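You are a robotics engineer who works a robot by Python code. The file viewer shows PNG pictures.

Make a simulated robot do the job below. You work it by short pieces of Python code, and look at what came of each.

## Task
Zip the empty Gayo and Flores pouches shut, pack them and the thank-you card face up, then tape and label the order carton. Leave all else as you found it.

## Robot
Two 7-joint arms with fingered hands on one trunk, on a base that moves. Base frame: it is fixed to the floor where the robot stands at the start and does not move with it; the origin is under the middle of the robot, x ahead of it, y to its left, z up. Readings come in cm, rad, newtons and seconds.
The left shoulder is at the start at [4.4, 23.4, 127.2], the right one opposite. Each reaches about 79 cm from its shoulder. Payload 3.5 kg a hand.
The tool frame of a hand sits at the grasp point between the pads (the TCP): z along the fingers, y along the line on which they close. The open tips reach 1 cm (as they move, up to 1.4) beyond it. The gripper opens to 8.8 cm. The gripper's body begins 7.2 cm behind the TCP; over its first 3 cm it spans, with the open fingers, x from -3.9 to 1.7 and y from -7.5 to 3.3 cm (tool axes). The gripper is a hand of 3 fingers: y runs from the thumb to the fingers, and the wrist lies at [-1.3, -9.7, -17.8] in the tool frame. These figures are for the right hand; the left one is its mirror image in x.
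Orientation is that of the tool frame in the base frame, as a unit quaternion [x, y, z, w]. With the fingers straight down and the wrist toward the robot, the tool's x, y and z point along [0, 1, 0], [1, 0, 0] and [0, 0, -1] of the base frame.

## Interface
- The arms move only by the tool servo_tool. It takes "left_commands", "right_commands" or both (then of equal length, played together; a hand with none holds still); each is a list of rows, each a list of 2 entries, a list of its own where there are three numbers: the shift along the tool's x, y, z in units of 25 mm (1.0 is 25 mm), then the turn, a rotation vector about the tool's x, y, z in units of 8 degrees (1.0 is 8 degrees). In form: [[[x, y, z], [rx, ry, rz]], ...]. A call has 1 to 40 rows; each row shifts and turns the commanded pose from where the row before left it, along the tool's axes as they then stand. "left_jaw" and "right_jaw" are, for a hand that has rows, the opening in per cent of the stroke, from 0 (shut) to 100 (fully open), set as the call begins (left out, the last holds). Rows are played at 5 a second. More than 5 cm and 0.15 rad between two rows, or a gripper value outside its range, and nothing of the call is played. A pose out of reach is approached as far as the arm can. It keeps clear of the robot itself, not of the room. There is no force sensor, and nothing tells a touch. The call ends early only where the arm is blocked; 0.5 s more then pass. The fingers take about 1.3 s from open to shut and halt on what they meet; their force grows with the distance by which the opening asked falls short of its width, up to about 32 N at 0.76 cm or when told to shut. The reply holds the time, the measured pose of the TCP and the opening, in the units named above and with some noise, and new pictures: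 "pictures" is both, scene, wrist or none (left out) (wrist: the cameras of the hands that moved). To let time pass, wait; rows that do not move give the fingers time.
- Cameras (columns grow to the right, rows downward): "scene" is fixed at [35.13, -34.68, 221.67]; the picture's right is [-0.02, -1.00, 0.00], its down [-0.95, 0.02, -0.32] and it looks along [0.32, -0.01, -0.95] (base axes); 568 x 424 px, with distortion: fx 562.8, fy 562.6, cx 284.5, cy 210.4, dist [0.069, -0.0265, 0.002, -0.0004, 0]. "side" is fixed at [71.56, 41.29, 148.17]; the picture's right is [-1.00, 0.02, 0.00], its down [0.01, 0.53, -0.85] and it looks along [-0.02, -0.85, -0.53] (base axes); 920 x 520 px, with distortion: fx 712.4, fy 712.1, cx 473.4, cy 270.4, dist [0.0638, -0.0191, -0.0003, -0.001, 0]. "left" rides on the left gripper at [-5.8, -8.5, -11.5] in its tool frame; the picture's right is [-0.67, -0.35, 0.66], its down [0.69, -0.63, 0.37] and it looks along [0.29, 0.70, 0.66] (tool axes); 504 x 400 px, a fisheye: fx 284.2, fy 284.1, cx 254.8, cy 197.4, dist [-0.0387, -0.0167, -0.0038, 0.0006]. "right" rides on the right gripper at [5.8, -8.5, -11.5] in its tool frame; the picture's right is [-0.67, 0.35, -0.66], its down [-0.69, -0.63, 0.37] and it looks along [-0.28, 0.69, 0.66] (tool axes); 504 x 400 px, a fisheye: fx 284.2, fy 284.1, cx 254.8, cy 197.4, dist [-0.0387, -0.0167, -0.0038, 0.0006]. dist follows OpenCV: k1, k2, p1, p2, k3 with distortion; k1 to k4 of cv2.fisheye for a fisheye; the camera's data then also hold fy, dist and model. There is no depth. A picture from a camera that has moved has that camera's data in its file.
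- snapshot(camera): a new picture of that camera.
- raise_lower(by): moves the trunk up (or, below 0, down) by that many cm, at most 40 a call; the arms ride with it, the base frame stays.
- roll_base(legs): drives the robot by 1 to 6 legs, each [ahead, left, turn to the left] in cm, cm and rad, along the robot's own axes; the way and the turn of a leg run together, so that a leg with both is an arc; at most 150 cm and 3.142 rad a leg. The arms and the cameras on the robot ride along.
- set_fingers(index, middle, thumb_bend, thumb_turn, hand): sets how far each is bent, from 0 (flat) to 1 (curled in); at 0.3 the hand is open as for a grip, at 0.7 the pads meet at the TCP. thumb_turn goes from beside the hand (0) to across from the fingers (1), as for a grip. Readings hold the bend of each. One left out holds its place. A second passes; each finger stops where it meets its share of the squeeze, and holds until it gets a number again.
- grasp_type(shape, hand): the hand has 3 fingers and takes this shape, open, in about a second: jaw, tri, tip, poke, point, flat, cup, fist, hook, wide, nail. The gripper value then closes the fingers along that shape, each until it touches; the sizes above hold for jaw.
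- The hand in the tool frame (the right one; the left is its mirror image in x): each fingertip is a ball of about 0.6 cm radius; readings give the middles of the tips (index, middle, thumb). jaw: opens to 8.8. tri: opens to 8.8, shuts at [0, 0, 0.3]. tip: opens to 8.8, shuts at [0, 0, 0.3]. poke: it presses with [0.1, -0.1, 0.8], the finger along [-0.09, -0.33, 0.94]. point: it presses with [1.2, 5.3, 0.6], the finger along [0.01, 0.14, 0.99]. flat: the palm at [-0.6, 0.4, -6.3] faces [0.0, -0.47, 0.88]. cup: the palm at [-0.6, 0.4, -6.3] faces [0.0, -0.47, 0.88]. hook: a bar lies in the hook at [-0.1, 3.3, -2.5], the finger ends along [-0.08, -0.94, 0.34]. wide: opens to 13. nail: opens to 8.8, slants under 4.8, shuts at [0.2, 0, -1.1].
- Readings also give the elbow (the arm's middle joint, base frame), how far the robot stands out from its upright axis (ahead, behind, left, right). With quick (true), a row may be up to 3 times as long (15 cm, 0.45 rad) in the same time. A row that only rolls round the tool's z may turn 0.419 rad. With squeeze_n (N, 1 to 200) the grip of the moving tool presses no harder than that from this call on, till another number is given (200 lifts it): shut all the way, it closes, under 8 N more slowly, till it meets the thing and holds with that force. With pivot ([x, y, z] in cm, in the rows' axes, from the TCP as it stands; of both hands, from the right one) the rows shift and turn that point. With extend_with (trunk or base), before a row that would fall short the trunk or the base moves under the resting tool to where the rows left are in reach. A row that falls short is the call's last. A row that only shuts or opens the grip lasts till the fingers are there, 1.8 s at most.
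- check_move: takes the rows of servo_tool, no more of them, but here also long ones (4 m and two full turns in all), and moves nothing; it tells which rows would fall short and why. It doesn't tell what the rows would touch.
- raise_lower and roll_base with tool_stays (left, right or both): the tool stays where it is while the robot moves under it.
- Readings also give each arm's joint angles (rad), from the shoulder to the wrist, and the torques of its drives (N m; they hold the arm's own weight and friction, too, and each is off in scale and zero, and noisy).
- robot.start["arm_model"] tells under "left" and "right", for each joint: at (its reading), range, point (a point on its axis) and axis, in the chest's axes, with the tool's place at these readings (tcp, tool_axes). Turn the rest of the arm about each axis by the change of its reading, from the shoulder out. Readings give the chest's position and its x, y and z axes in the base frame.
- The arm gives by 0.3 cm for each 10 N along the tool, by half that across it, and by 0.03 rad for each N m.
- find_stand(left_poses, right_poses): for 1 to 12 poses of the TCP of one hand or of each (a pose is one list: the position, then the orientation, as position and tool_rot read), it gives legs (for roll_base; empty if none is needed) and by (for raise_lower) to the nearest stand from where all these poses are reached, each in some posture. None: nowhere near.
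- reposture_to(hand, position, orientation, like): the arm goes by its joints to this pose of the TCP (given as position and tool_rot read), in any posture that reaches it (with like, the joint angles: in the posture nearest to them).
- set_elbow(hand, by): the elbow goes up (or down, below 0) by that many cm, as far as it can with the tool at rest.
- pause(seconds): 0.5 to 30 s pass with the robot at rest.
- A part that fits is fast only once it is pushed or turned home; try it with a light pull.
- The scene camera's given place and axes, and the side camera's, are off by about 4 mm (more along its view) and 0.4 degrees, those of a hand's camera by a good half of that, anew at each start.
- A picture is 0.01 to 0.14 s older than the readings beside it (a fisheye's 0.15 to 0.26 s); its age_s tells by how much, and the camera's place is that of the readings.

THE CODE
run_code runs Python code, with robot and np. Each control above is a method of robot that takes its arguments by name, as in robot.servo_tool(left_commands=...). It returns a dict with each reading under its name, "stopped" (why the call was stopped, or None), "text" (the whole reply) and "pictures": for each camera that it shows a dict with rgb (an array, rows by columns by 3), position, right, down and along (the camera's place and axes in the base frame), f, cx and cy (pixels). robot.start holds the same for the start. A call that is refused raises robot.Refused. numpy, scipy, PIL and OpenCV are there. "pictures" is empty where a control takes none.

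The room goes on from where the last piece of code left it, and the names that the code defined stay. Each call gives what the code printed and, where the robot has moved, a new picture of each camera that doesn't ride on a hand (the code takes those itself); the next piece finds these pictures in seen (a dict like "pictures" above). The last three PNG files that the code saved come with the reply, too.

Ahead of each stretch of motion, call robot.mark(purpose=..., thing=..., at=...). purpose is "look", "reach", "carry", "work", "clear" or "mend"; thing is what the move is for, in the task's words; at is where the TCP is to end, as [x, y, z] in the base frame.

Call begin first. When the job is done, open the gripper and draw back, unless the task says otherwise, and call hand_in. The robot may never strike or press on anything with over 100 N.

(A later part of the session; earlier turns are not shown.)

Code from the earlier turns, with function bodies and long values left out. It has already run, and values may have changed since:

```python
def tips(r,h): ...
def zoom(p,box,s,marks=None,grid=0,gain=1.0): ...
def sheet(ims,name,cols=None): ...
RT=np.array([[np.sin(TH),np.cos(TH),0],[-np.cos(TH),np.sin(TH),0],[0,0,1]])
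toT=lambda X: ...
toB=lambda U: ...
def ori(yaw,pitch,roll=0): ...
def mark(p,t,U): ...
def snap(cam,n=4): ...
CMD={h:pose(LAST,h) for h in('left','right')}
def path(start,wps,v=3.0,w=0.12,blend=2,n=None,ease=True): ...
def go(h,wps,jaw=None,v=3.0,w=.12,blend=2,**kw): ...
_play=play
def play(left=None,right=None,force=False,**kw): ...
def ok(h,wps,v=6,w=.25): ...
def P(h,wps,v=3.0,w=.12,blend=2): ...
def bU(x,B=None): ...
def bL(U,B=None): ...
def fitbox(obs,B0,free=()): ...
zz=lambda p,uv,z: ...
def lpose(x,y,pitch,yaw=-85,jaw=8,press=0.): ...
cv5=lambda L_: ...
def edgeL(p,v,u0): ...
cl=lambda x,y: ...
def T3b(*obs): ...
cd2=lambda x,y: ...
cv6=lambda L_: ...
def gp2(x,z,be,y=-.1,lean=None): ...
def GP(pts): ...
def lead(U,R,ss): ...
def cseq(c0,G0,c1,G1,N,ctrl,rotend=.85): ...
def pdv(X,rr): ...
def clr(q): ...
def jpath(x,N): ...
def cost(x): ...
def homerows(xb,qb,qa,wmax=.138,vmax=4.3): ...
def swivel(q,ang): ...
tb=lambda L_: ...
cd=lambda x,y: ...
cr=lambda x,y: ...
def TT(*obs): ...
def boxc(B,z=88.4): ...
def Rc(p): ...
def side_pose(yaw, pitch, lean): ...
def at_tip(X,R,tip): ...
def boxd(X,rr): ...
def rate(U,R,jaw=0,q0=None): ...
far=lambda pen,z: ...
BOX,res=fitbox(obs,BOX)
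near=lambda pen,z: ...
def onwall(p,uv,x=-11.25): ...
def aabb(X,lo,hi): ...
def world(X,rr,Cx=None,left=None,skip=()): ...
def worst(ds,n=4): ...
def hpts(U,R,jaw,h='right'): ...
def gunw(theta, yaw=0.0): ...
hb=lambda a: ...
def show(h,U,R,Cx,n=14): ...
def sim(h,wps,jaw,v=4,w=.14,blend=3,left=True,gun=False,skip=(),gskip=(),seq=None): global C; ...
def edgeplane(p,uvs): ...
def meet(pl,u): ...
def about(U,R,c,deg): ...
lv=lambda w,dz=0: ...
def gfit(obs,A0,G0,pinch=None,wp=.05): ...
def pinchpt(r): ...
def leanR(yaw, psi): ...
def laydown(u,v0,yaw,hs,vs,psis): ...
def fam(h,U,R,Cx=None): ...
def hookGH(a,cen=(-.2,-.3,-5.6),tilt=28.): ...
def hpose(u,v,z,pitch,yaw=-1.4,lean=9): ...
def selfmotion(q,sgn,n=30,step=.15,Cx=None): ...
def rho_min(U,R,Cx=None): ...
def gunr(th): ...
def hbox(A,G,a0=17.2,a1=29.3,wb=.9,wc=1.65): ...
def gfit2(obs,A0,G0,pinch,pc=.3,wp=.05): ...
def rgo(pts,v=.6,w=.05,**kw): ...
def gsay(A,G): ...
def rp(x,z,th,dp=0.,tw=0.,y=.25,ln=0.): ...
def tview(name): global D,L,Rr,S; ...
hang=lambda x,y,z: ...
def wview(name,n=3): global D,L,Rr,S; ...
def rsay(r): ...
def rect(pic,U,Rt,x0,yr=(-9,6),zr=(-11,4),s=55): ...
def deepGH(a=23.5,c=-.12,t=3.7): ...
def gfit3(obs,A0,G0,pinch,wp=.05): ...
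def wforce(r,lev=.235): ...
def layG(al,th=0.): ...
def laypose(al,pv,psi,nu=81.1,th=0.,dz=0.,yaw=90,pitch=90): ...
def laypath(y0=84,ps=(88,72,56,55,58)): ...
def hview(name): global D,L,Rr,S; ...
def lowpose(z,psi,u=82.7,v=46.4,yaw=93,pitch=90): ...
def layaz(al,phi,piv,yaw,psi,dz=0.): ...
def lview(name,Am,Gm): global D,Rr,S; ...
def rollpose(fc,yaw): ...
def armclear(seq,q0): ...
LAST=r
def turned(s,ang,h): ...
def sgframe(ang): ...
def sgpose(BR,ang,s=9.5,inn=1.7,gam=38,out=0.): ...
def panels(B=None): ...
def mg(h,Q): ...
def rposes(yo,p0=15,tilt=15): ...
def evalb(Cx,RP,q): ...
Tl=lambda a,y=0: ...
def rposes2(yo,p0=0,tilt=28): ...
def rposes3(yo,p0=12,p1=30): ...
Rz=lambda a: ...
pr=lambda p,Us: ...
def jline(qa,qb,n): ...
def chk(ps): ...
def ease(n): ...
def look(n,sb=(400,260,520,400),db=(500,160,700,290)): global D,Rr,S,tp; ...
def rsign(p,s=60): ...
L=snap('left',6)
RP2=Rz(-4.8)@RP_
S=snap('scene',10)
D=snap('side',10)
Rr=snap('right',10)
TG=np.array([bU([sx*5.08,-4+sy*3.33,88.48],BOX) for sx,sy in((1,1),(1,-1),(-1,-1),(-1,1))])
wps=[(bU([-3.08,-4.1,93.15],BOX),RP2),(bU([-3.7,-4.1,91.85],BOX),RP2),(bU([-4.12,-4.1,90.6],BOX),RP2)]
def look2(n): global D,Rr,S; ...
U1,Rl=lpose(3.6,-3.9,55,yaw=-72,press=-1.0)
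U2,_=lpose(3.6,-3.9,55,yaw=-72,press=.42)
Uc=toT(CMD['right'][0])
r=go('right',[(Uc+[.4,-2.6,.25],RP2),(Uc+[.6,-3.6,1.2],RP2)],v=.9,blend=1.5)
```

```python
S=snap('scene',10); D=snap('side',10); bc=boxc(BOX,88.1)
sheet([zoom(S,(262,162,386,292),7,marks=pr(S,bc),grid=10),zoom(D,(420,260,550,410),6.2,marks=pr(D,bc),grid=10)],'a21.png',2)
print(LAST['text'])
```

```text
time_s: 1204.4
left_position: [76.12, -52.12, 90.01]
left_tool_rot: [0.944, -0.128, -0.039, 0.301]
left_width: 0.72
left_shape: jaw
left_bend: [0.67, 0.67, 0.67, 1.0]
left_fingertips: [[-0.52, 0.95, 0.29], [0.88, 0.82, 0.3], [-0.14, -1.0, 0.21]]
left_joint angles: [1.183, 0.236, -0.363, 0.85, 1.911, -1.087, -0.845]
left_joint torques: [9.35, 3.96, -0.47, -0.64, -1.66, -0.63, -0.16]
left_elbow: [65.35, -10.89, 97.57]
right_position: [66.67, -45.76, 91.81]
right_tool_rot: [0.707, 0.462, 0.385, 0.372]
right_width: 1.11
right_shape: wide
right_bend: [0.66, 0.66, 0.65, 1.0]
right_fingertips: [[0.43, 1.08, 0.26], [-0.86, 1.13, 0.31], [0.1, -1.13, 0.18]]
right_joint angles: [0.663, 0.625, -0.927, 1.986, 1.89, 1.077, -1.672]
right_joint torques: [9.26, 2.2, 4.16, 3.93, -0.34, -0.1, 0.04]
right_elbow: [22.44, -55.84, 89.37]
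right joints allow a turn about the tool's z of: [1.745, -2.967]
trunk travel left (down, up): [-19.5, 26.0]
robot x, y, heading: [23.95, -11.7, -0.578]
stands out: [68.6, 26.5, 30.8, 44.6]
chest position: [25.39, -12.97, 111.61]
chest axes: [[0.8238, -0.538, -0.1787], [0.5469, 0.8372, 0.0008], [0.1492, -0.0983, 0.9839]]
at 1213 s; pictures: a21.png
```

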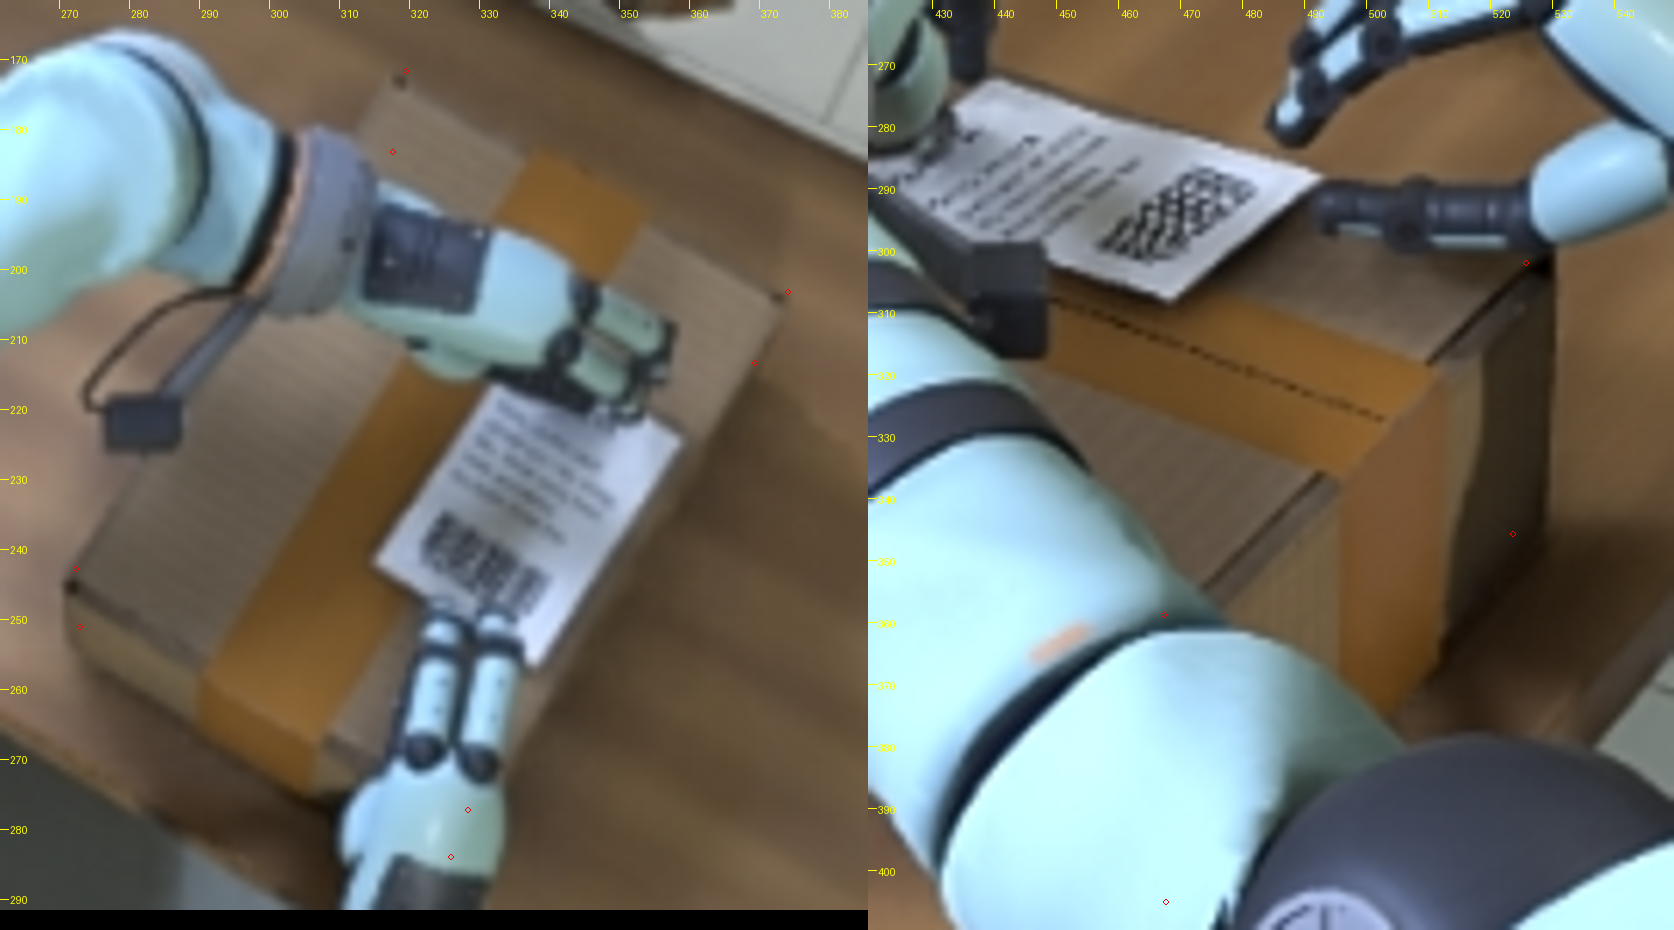

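```python
obs=[(S,(318.5,172.9),(1,1,88.1)),(S,(372.5,204.1),(1,-1,88.1)),(S,(271.8,245.2),(-1,1,88.1))]
B,e=fitbox([(p,np.array(uv),k) for p,uv,k in obs],BOX); print(B['c'],B['gam'],e)
BOX.update(c=B['c'],gam=float(B['gam']))
print('label local',[bL(zz(S,uv,z)).round(2) for uv,z in (((314.8,241.9),89.1),((358.9,224.5),88.55),((338.4,256.9),89.0))])
TG=np.array([bU([sx*5.08,-4+sy*3.33,88.48],BOX) for sx,sy in((1,1),(1,-1),(-1,-1),(-1,1))])
RW=ori(18,50); thR=np.array([.1,-1.13,.18])
def rth(x,y,pen,R=None,th=thR):
    R=RW if R is None else R
    return bU([x,y,89.28+.02*(4-abs(y))-pen],BOX)-(RT.T@R)@th,R
wA=[rth(-4.8,-4,-2.6),rth(-1.4,-4,-1.0),rth(-1.4,-4,.35)+(.5,)]
wB=[rth(x,y,.35) for x,y in ((-1.4,-7.0),(-1.4,-1.1),(-3.05,-1.1),(-3.05,-7.0),(-4.7,-7.0),(-4.7,-1.1))]
print(ok('right',wA+wB)); sim('right',wA+wB,11,v=1.5,blend=1);
```

```text
[48.39 14.87] 89.96135798748658 [-0.4  0.1  0.6 -0.  -0.2 -0.1]
label local [array([-5.19, -0.68, 89.1 ]), array([ 4.52, -7.62, 88.55]), array([-5.39, -7.43, 89.  ])]
(True, [2, 3, 4, 5, 6, 7, 8, 9, 10], 'every row is in reach')
rows 26 err 0.00 margin [1.61 1.03 1.1  0.49 0.17 1.54 0.94] end q [ 1.35  0.76 -1.46  1.91  2.59  1.32 -1.78] max dq 0.24
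 hand [('box', (-0.2, 2, 9)), ('left', (0.4, 4, 14)), ('table', (8.3, 2, 9)), ('disp', (17.1, 14, 10))]
 arm [('box', (6.7, 8, 14)), ('table', (11.7, 8, 0)), ('left', (13.6, 8, 14))]
at 1215 s; pictures: scene, side
```

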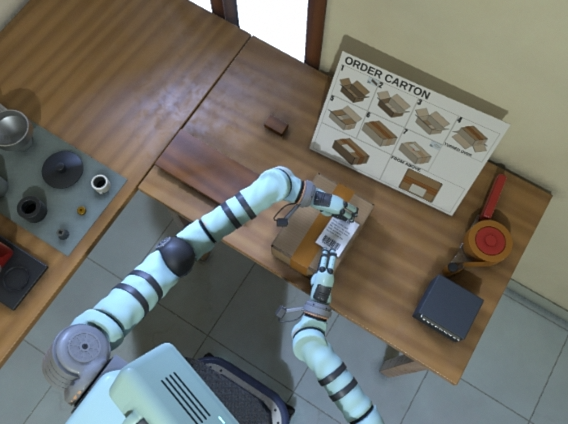

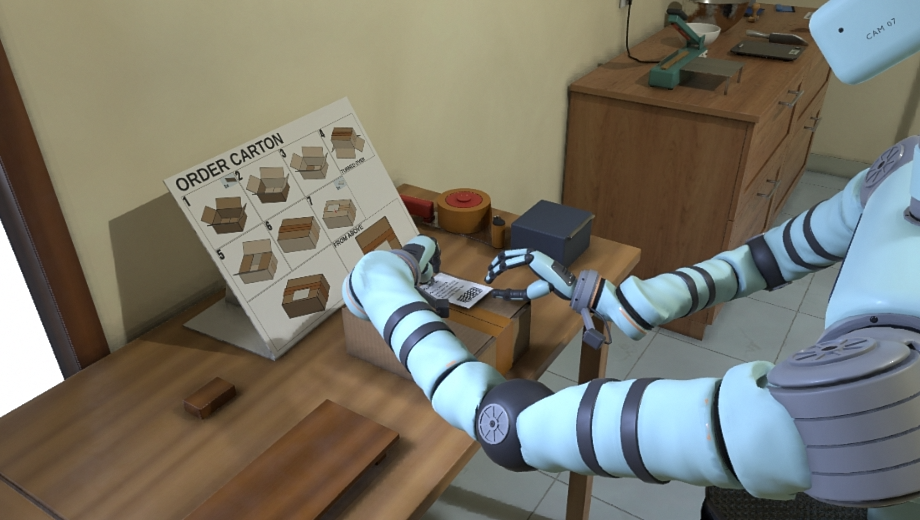

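```python
RW=ori(24,46)
wA=[rth(-5.5,-4.1,-2.6),rth(-2.0,-4.1,-1.2),rth(-2.0,-4.1,.35)+(.5,)]
wB=[rth(x,y,.35) for x,y in ((-2.0,-7.1),(-2.0,-1.1),(-3.6,-1.1),(-3.6,-7.1),(-5.0,-7.1),(-5.0,-1.1))]
sim('right',wA+wB,11,v=1.5,blend=1)
mark('work','label',wB[-1][0])
r=go('right',wA,v=2,w=.1,blend=1.5); rsay(r); print([bL(toT(x)).round(2) for x in tips(r,'right')])
r=go('right',wB[:1],v=1.0,blend=1); rsay(r); print([bL(toT(x)).round(2) for x in tips(r,'right')])
S=snap('scene',3); D=snap('side',3); Rr=snap('right',2)
sheet([zoom(S,(262,162,386,292),6.5,marks=pr(S,boxc(BOX,88.1)[:4]),grid=10),zoom(Rr,(120,170,340,350),4.4,marks=pr(Rr,TG),grid=20,gain=1.3),zoom(D,(390,230,610,350),7.5,grid=10)],'a22.png',2)
```

```text
rows 26 err 0.00 margin [1.57 1.03 0.99 0.48 0.25 1.66 1.09] end q [ 1.4   0.81 -1.57  1.91  2.48  1.2  -1.59] max dq 0.24
 hand [('box', (-0.2, 2, 10)), ('left', (1.3, 4, 14)), ('table', (8.3, 2, 10)), ('disp', (15.6, 14, 10))]
 arm [('box', (6.2, 8, 14)), ('table', (11.6, 8, 0)), ('label', (14.4, 6, 10))]
t 1218.2 stopped: None
  right tcp [52.15 13.56 90.07] z [-0.29  0.63 -0.72] y [-0.29  0.66  0.69] w 1.07 bend [0.66, 0.66, 0.65, 1.0] 
     q [ 1.01  0.77 -1.05  1.84  2.64  0.91 -1.96] elb [ 87. -17.  98.]
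   off right [-0.14  0.02  0.23] [-0.26  0.25 -0.05]
t 1218.2 None off [-0.14  0.02  0.23] rot [-0.26  0.25 -0.05] tips [[0.43, 1.08, 0.26], [-0.86, 1.13, 0.31], [0.09, -0.89, 0.24]] tq [10.44, 4.49, 4.05, 1.75, 0.13, 0.11, -0.03] Loff [-0.05 -0.08  0.63]
[array([-0.61, -2.99, 90.63]), array([-0.02, -4.14, 90.62]), array([-1.78, -3.87, 89.28])]
t 1219.8 stopped: None
  right tcp [55.08 13.45 90.24] z [-0.29  0.63 -0.72] y [-0.29  0.66  0.69] w 1.0 bend [0.66, 0.66, 0.66, 1.0] 
     q [ 0.98  0.85 -1.03  1.88  2.66  0.85 -1.93] elb [ 89. -18.  99.]
   off right [-0.22 -0.08  0.46] [-0.37  0.28 -0.02]
t 1219.8 None off [-0.22 -0.08  0.46] rot [-0.37  0.28 -0.02] tips [[0.43, 1.08, 0.26], [-0.86, 1.13, 0.31], [0.12, -1.12, 0.18]] tq [8.02, 6.08, 2.94, 0.45, 0.42, 0.5, -0.15] Loff [-0.04 -0.08  0.62]
[array([-0.71, -5.91, 90.8 ]), array([-0.12, -7.06, 90.79]), array([-2.09, -6.86, 89.34])]
at 1221 s; pictures: scene, side, a22.png
```

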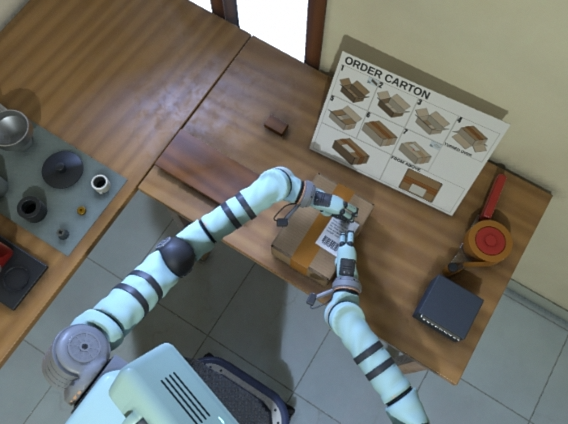

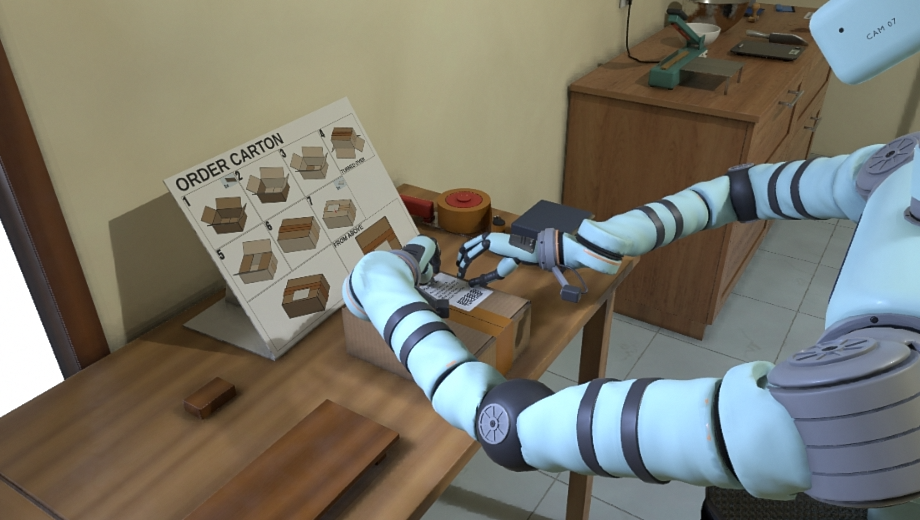

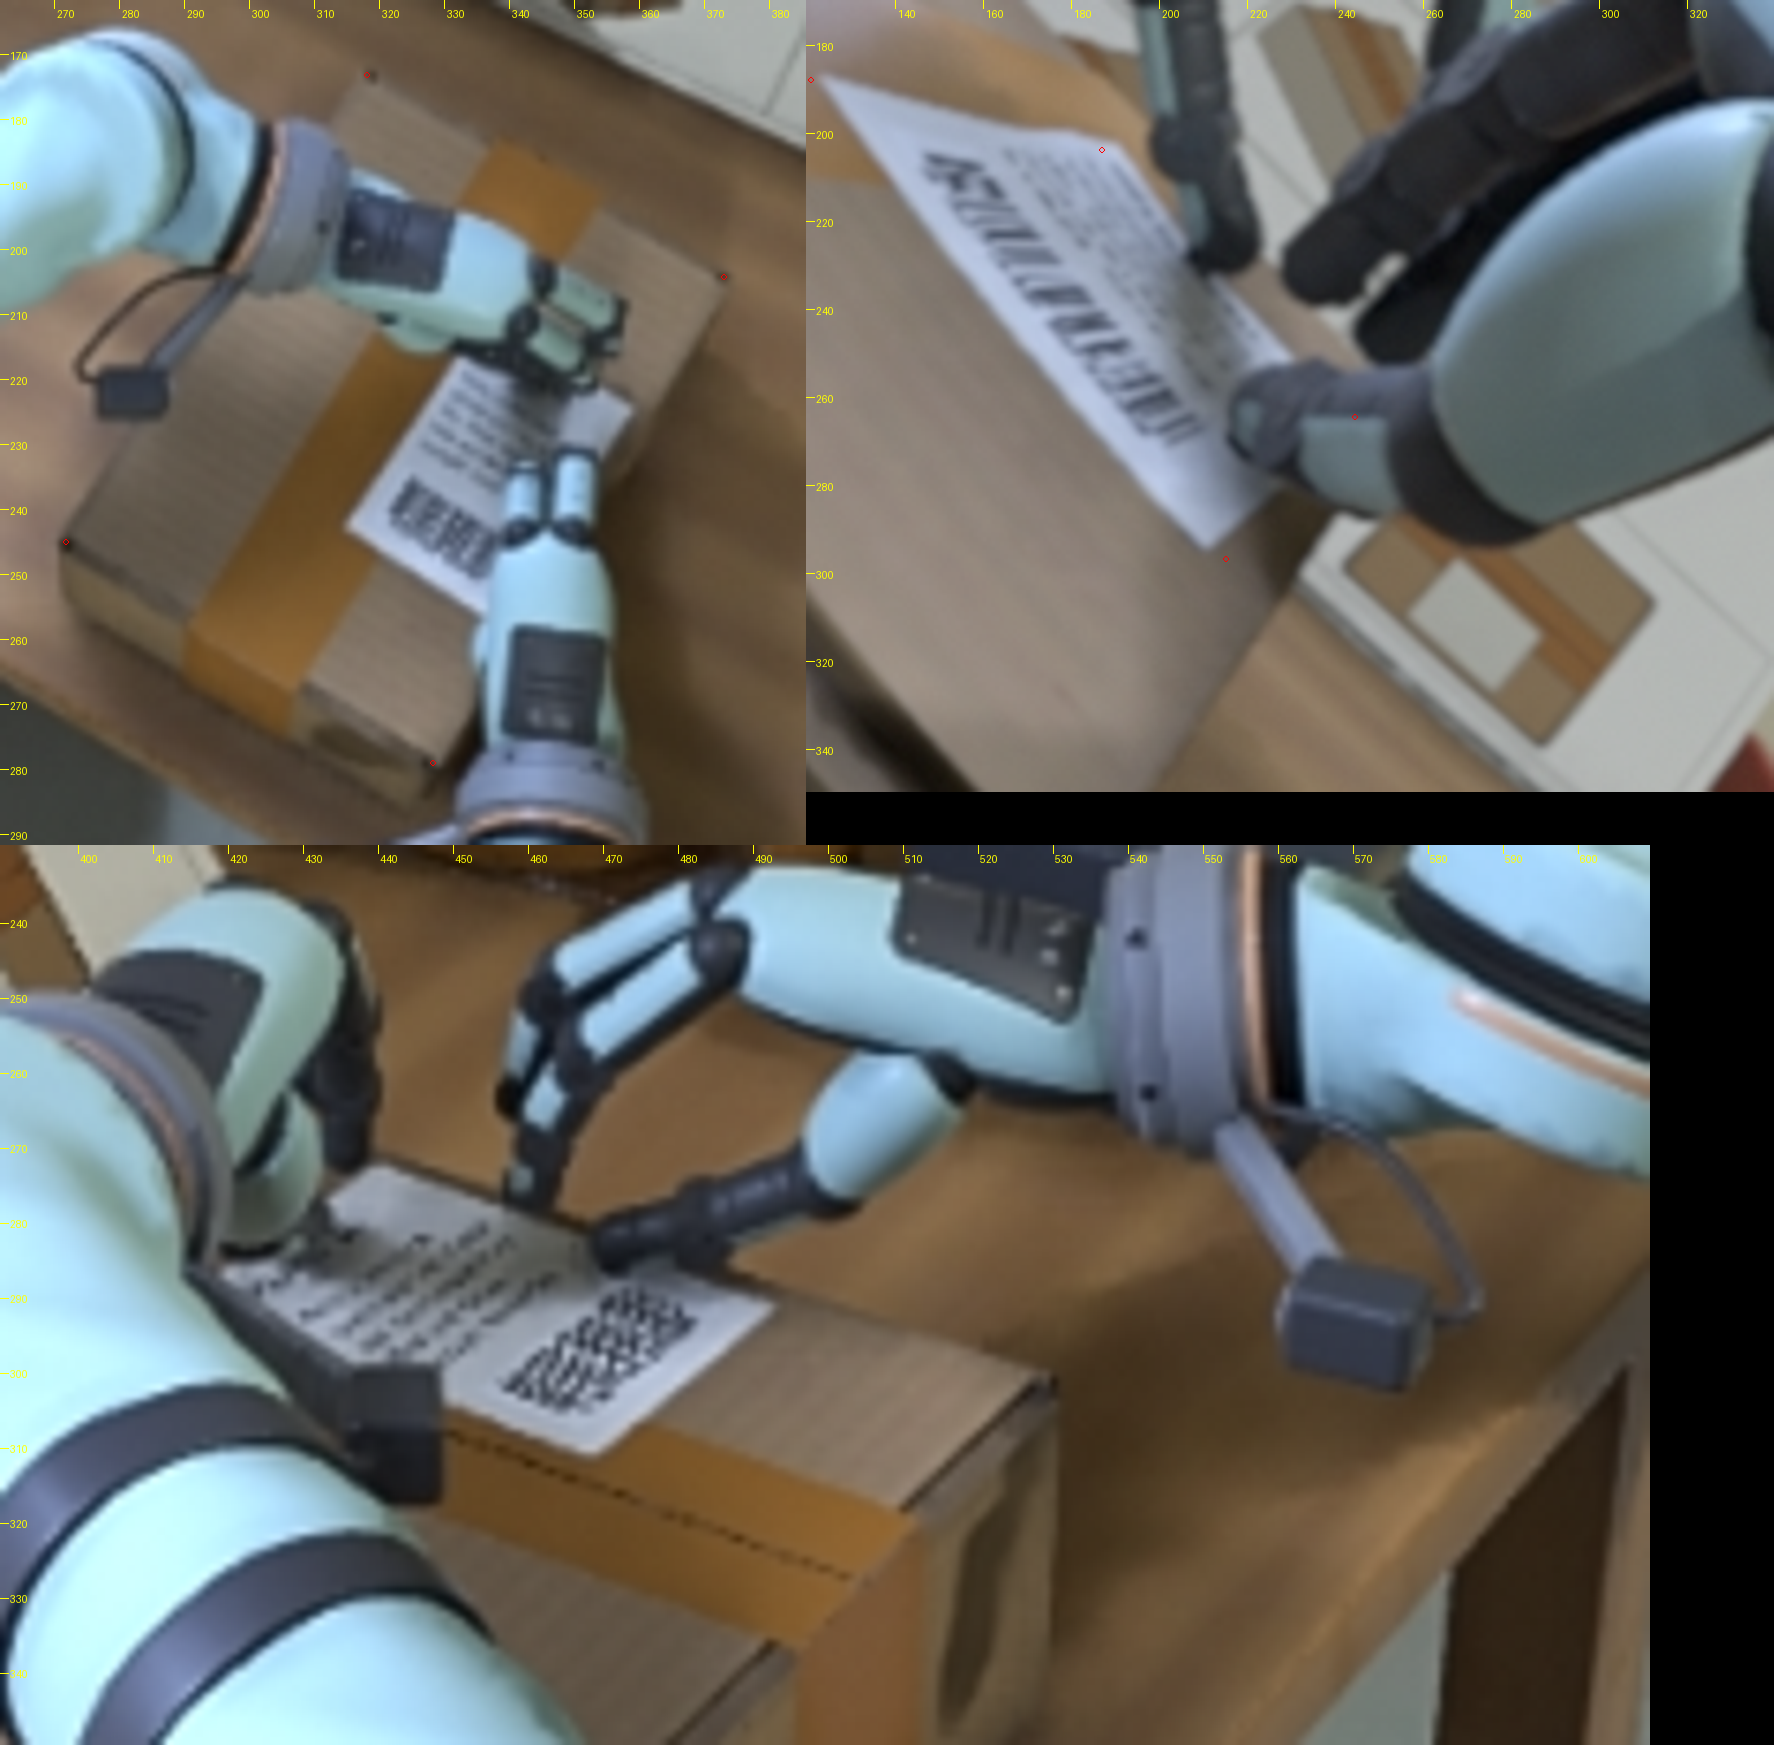

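```python
wB=[rth(x,y,.35) for x,y in ((-2.0,-1.0),(-3.6,-1.0),(-3.6,-7.3),(-5.0,-7.3),(-5.0,-1.2))]
pp=[]; s0=CMD['right']
for U,R in wB:
    pp+=path(s0,[(toB(U),R)],1.1,.1,0,ease=False); s0=(toB(U),R)
print(len(pp))
r=play(right=pp); rsay(r); print([bL(toT(x)).round(2) for x in tips(r,'right')],[bL(toT(x)).round(2) for x in tips(r,'left')])
def look3(n):
    global S,D,Rr,L
    S=snap('scene',3); D=snap('side',3); Rr=snap('right',2); L=snap('left',2)
    sheet([zoom(S,(262,162,386,292),6.5,marks=pr(S,boxc(BOX,88.1)[:4]),grid=10),zoom(Rr,(100,150,360,400),3.4,grid=20,gain=1.3),zoom(D,(390,230,560,350),5.5,grid=10),zoom(L,(150,150,400,350),3.3,grid=20,gain=1.3)],n,2)
look3('a23.png')
```

```text
22
t 1228.2 stopped: None
  right tcp [49.3  10.67 90.39] z [-0.28  0.63 -0.72] y [-0.29  0.66  0.7 ] w 1.23 bend [0.66, 0.66, 0.64, 1.0] 
     q [ 1.01  0.71 -1.07  1.93  2.57  1.07 -2.04] elb [ 85. -17.  97.]
   off right [-0.1   0.13  0.49] [-0.02  0.18 -0.04]
t 1228.2 None off [-0.1   0.13  0.49] rot [-0.02  0.18 -0.04] tips [[0.43, 1.08, 0.26], [-0.86, 1.13, 0.31], [0.16, -1.31, 0.18]] tq [8.85, 2.11, 2.48, 1.5, 0.5, -0.12, 0.09] Loff [-0.05 -0.06  0.63]
[array([-3.5 , -0.14, 90.96]), array([-2.91, -1.29, 90.95]), array([-5.01, -1.1 , 89.35])] [array([ 3.95, -5.52, 90.41]), array([ 5.25, -4.99, 90.33]), array([ 3.95, -3.8 , 89.37])]
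at 1228 s; pictures: scene, side, a23.png
```

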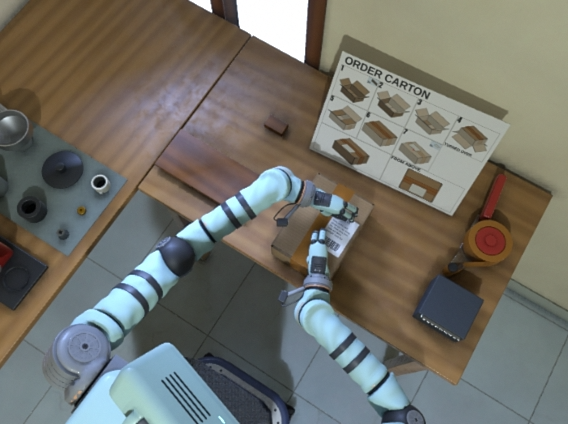

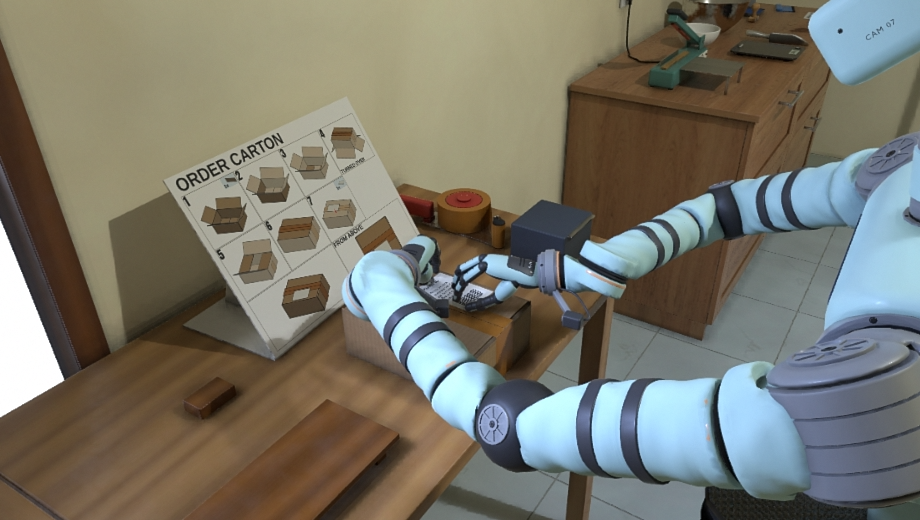

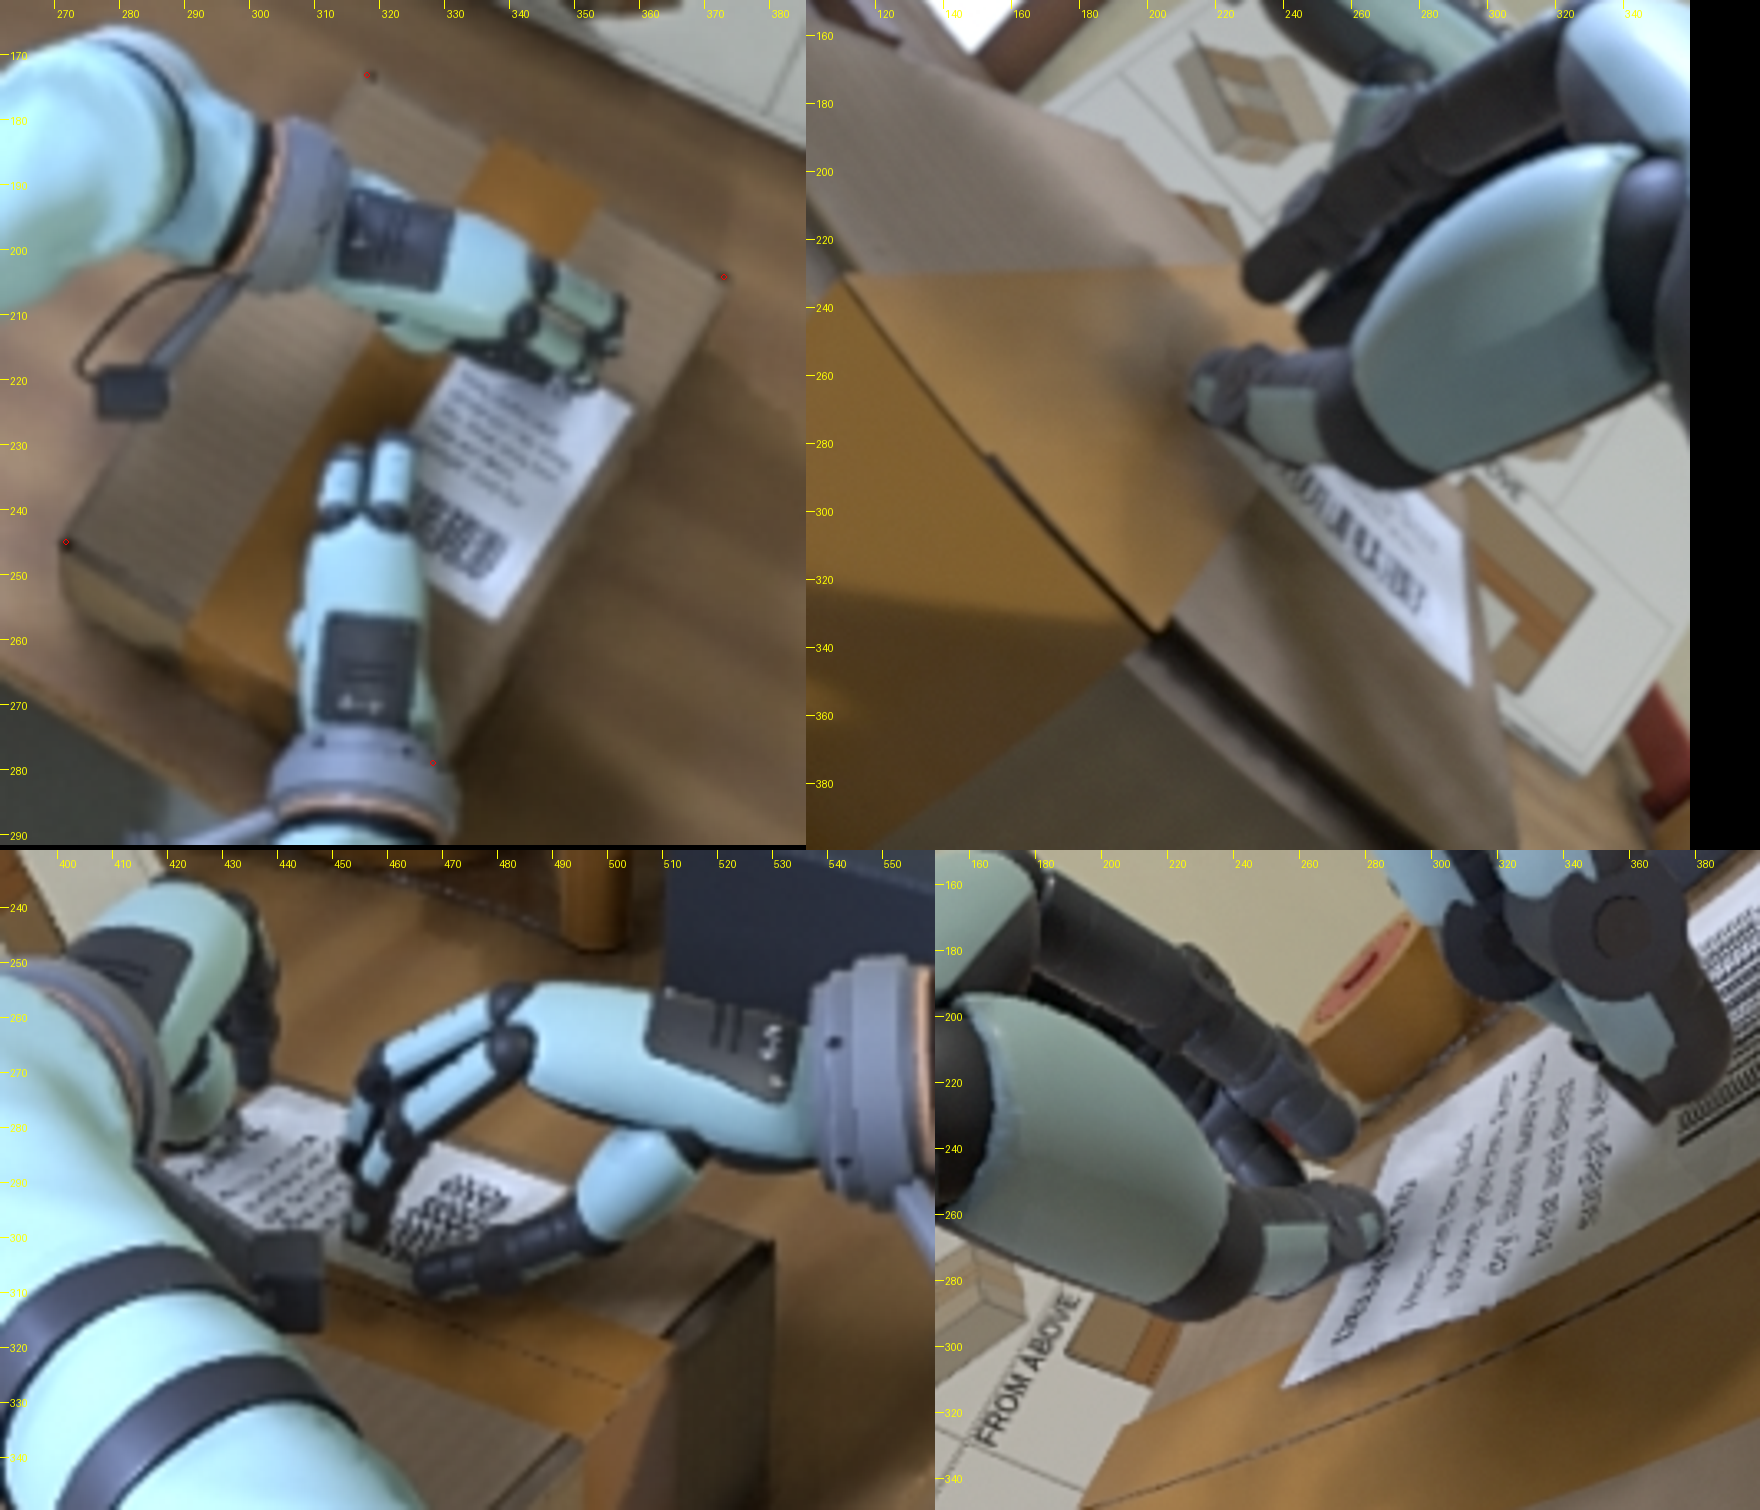

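```python
wR=[rth(-5.3,-1.4,-.8),rth(-8.2,-4.2,-.8),rth(-8.2,-4.2,.65)+(.6,)]
lp=lambda x,y,p: lpose(x,y,55,yaw=-72,press=p)
wL=[lp(3.9,-3.9,-1.0),lp(-.35,-4.1,-1.0),lp(-.35,-4.1,.2)+(.6,)]
rowsL=[lp(x,y,.2) for x,y in ((-.35,-7.35),(-.35,-1.0),(1.3,-1.0),(1.3,-7.35),(2.9,-7.35),(2.9,-1.0),(4.35,-1.0),(4.35,-7.3))]
print(ok('right',wR))
mark('work','label',rowsL[-1][0])
pR=P('right',wR,v=1.4,blend=1); pL=[CMD['left']]*2+P('left',wL,v=1.4,blend=1)
_c=CMD['right']; CMD['right']=pR[-1]; sim('left',wL+rowsL,8,v=1.5,blend=1); CMD['right']=_c
t=_play(left=pL+[(toB(U),R) for U,R in rowsL],right=pR,check=True).split('\n')[0]; print(t)
assert 'every row' in t
r=play(left=pL,right=pR); rsay(r)
pp=[]; s0=CMD['left']
for U,R in rowsL:
    pp+=path(s0,[(toB(U),R)],1.2,.1,0,ease=False); s0=(toB(U),R)
print(len(pp))
r=play(left=pp); rsay(r); print([bL(toT(x)).round(2) for x in tips(r,'right')],[bL(toT(x)).round(2) for x in tips(r,'left')])
look3('a24.png')
```

```text
(True, [1, 2, 3], 'every row is in reach')
rows 29 err 0.00 margin [1.71 0.48 2.19 0.64 0.95 1.63 2.09] end q [ 1.25  0.08 -0.16  0.67  1.74 -1.13 -0.91] max dq 0.12
 hand [('box', (-0.1, 2, 6)), ('left', (2.8, 11, 7)), ('table', (8.4, 2, 6)), ('shelf', (11.8, 15, 12))]
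 arm [('box', (5.9, 8, 17)), ('left', (9.3, 8, 7)), ('shelf', (10.5, 6, 12))]
every row is in reach
t 1230.7 stopped: None
  left tcp [53.06 14.89 89.92] z [ 0.54  0.18 -0.82] y [0.78 0.25 0.57] w 0.74 bend [0.67, 0.67, 0.66, 1.0] 
     q [ 1.04  0.31 -0.43  1.19  1.79 -1.03 -0.64] elb [ 21. -15.  94.]
  right tcp [52.22  7.29 89.92] z [-0.28  0.63 -0.72] y [-0.29  0.66  0.69] w 1.22 bend [0.66, 0.66, 0.65, 1.0] 
     q [ 0.92  0.81 -1.07  2.08  2.51  1.11 -2.03] elb [ 89. -19.  97.]
   off left [-0.    0.19  0.23] [0.32 0.03 0.16]
   off right [-0.17 -0.05  0.38] [-0.11  0.25 -0.09]
t 1230.7 None off [-0.17 -0.05  0.38] rot [-0.11  0.25 -0.09] tips [[0.43, 1.08, 0.26], [-0.86, 1.13, 0.31], [0.09, -0.82, 0.12]] tq [7.17, 4.81, 3.1, 1.01, 0.43, 0.27, -0.06] Loff [-0.    0.19  0.23]
33
t 1237.8 stopped: None
  left tcp [56.02 19.38 90.1 ] z [ 0.54  0.18 -0.82] y [0.78 0.25 0.57] w 0.58 bend [0.67, 0.67, 0.68, 1.0] 
     q [ 1.25  0.15 -0.34  0.73  1.87 -1.06 -0.89] elb [ 28. -12.  99.]
   off left [-0.24 -0.02  0.41] [0.32 0.03 0.16]
t 1237.8 None off [-0.29  0.09  0.49] rot [ 0.17  0.22 -0.32] tips [[0.43, 1.08, 0.26], [-0.86, 1.13, 0.31], [-0.04, -1.17, 0.12]] tq [3.78, 4.67, -0.41, 0.81, 1.53, 0.7, -0.14] Loff [-0.24 -0.02  0.41]
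[array([-6.74, -2.94, 90.6 ]), array([-6.16, -4.09, 90.59]), array([-8.12, -4.06, 89.13])] [array([ 4.32, -8.69, 90.41]), array([ 5.62, -8.16, 90.33]), array([ 4.32, -7.03, 89.31])]
at 1239 s; pictures: scene, side, a24.png
```

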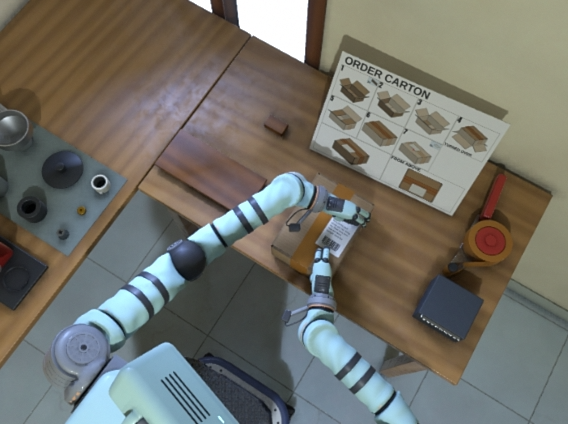

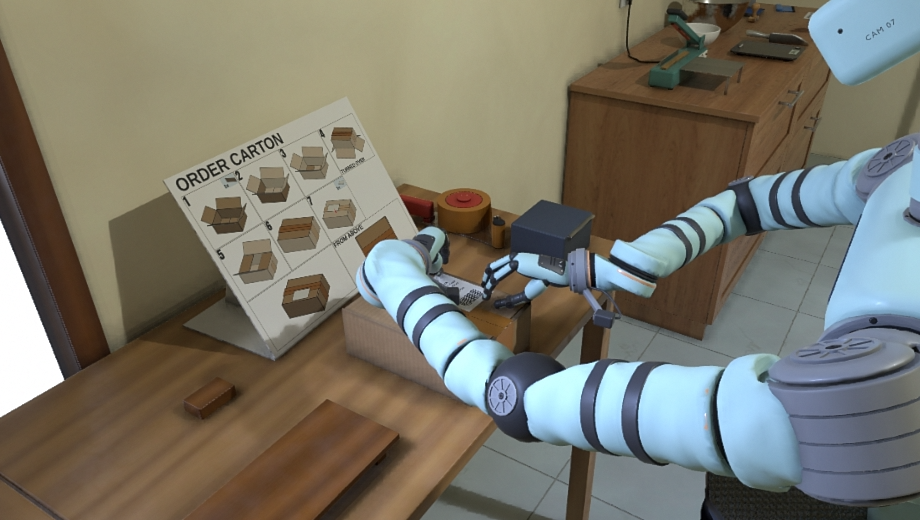

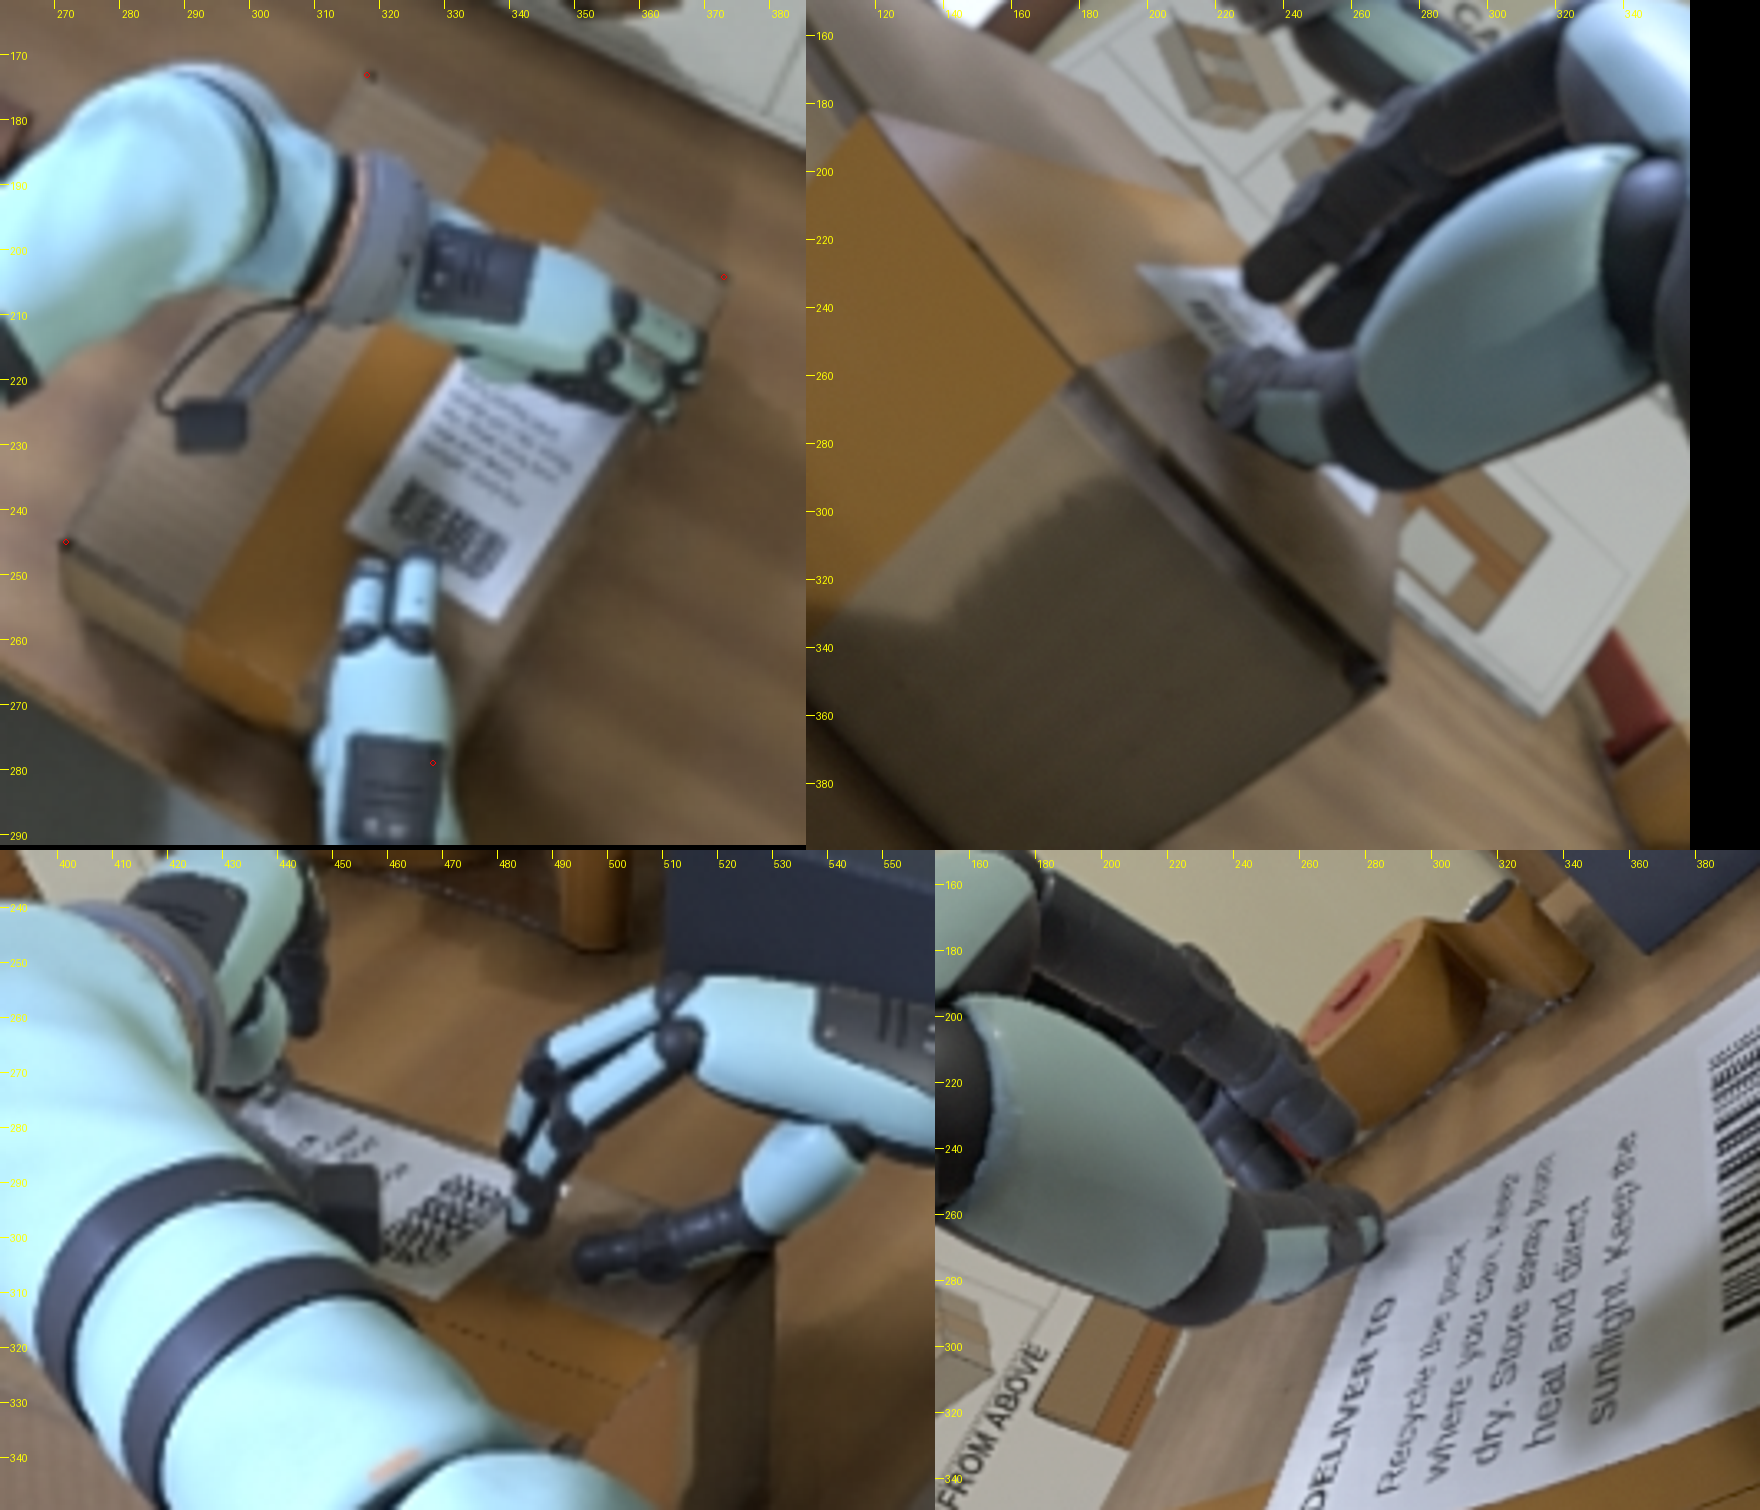

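```python
UL,UR=toT(CMD['left'][0]),toT(CMD['right'][0])
wL=[(UL+[-.3,0,1.6],Rl,1.),(UL+[-6,-2,5],Rl)]; wR=[(UR+[0,-.2,1.6],RW,1.),(UR+[3,-3,5],RW)]
mark('clear','order carton',UL+[-16,-8,10])
r=play(left=P('left',wL,v=2,blend=1.5),right=P('right',wR,v=1.5,blend=1.5))
S=snap('scene',8); D=snap('side',8); Rr=snap('right',6); L=snap('left',6)
sheet([zoom(S,(262,162,386,292),6.5,marks=pr(S,TG),grid=10),zoom(Rr,(60,180,330,400),3.6,grid=20,gain=1.3),zoom(D,(390,230,560,350),5.2,grid=10),zoom(L,(210,150,480,400),3.6,grid=20,gain=1.3)],'a25.png',2)
```

```text
t 1241.8 stopped: None
  left tcp [50.19 17.63 94.66] z [ 0.54  0.18 -0.82] y [0.78 0.25 0.57] w 0.81 bend [0.67, 0.67, 0.66, 1.0] 
     q [ 1.15  0.37 -0.4   1.11  1.9  -1.12 -0.62] elb [ 21. -13.  98.]
  right tcp [55.29  4.51 94.58] z [-0.28  0.63 -0.72] y [-0.29  0.66  0.69] w 1.1 bend [0.66, 0.66, 0.65, 1.0] 
     q [ 0.94  0.98 -1.01  2.3   2.61  1.21 -2.09] elb [ 92. -19. 100.]
   off left [-0.07  0.23 -0.03] [0.27 0.12 0.16]
   off right [-0.11  0.18  0.04] [-0.19  0.12 -0.11]
at 1242 s; pictures: scene, side, a25.png
```

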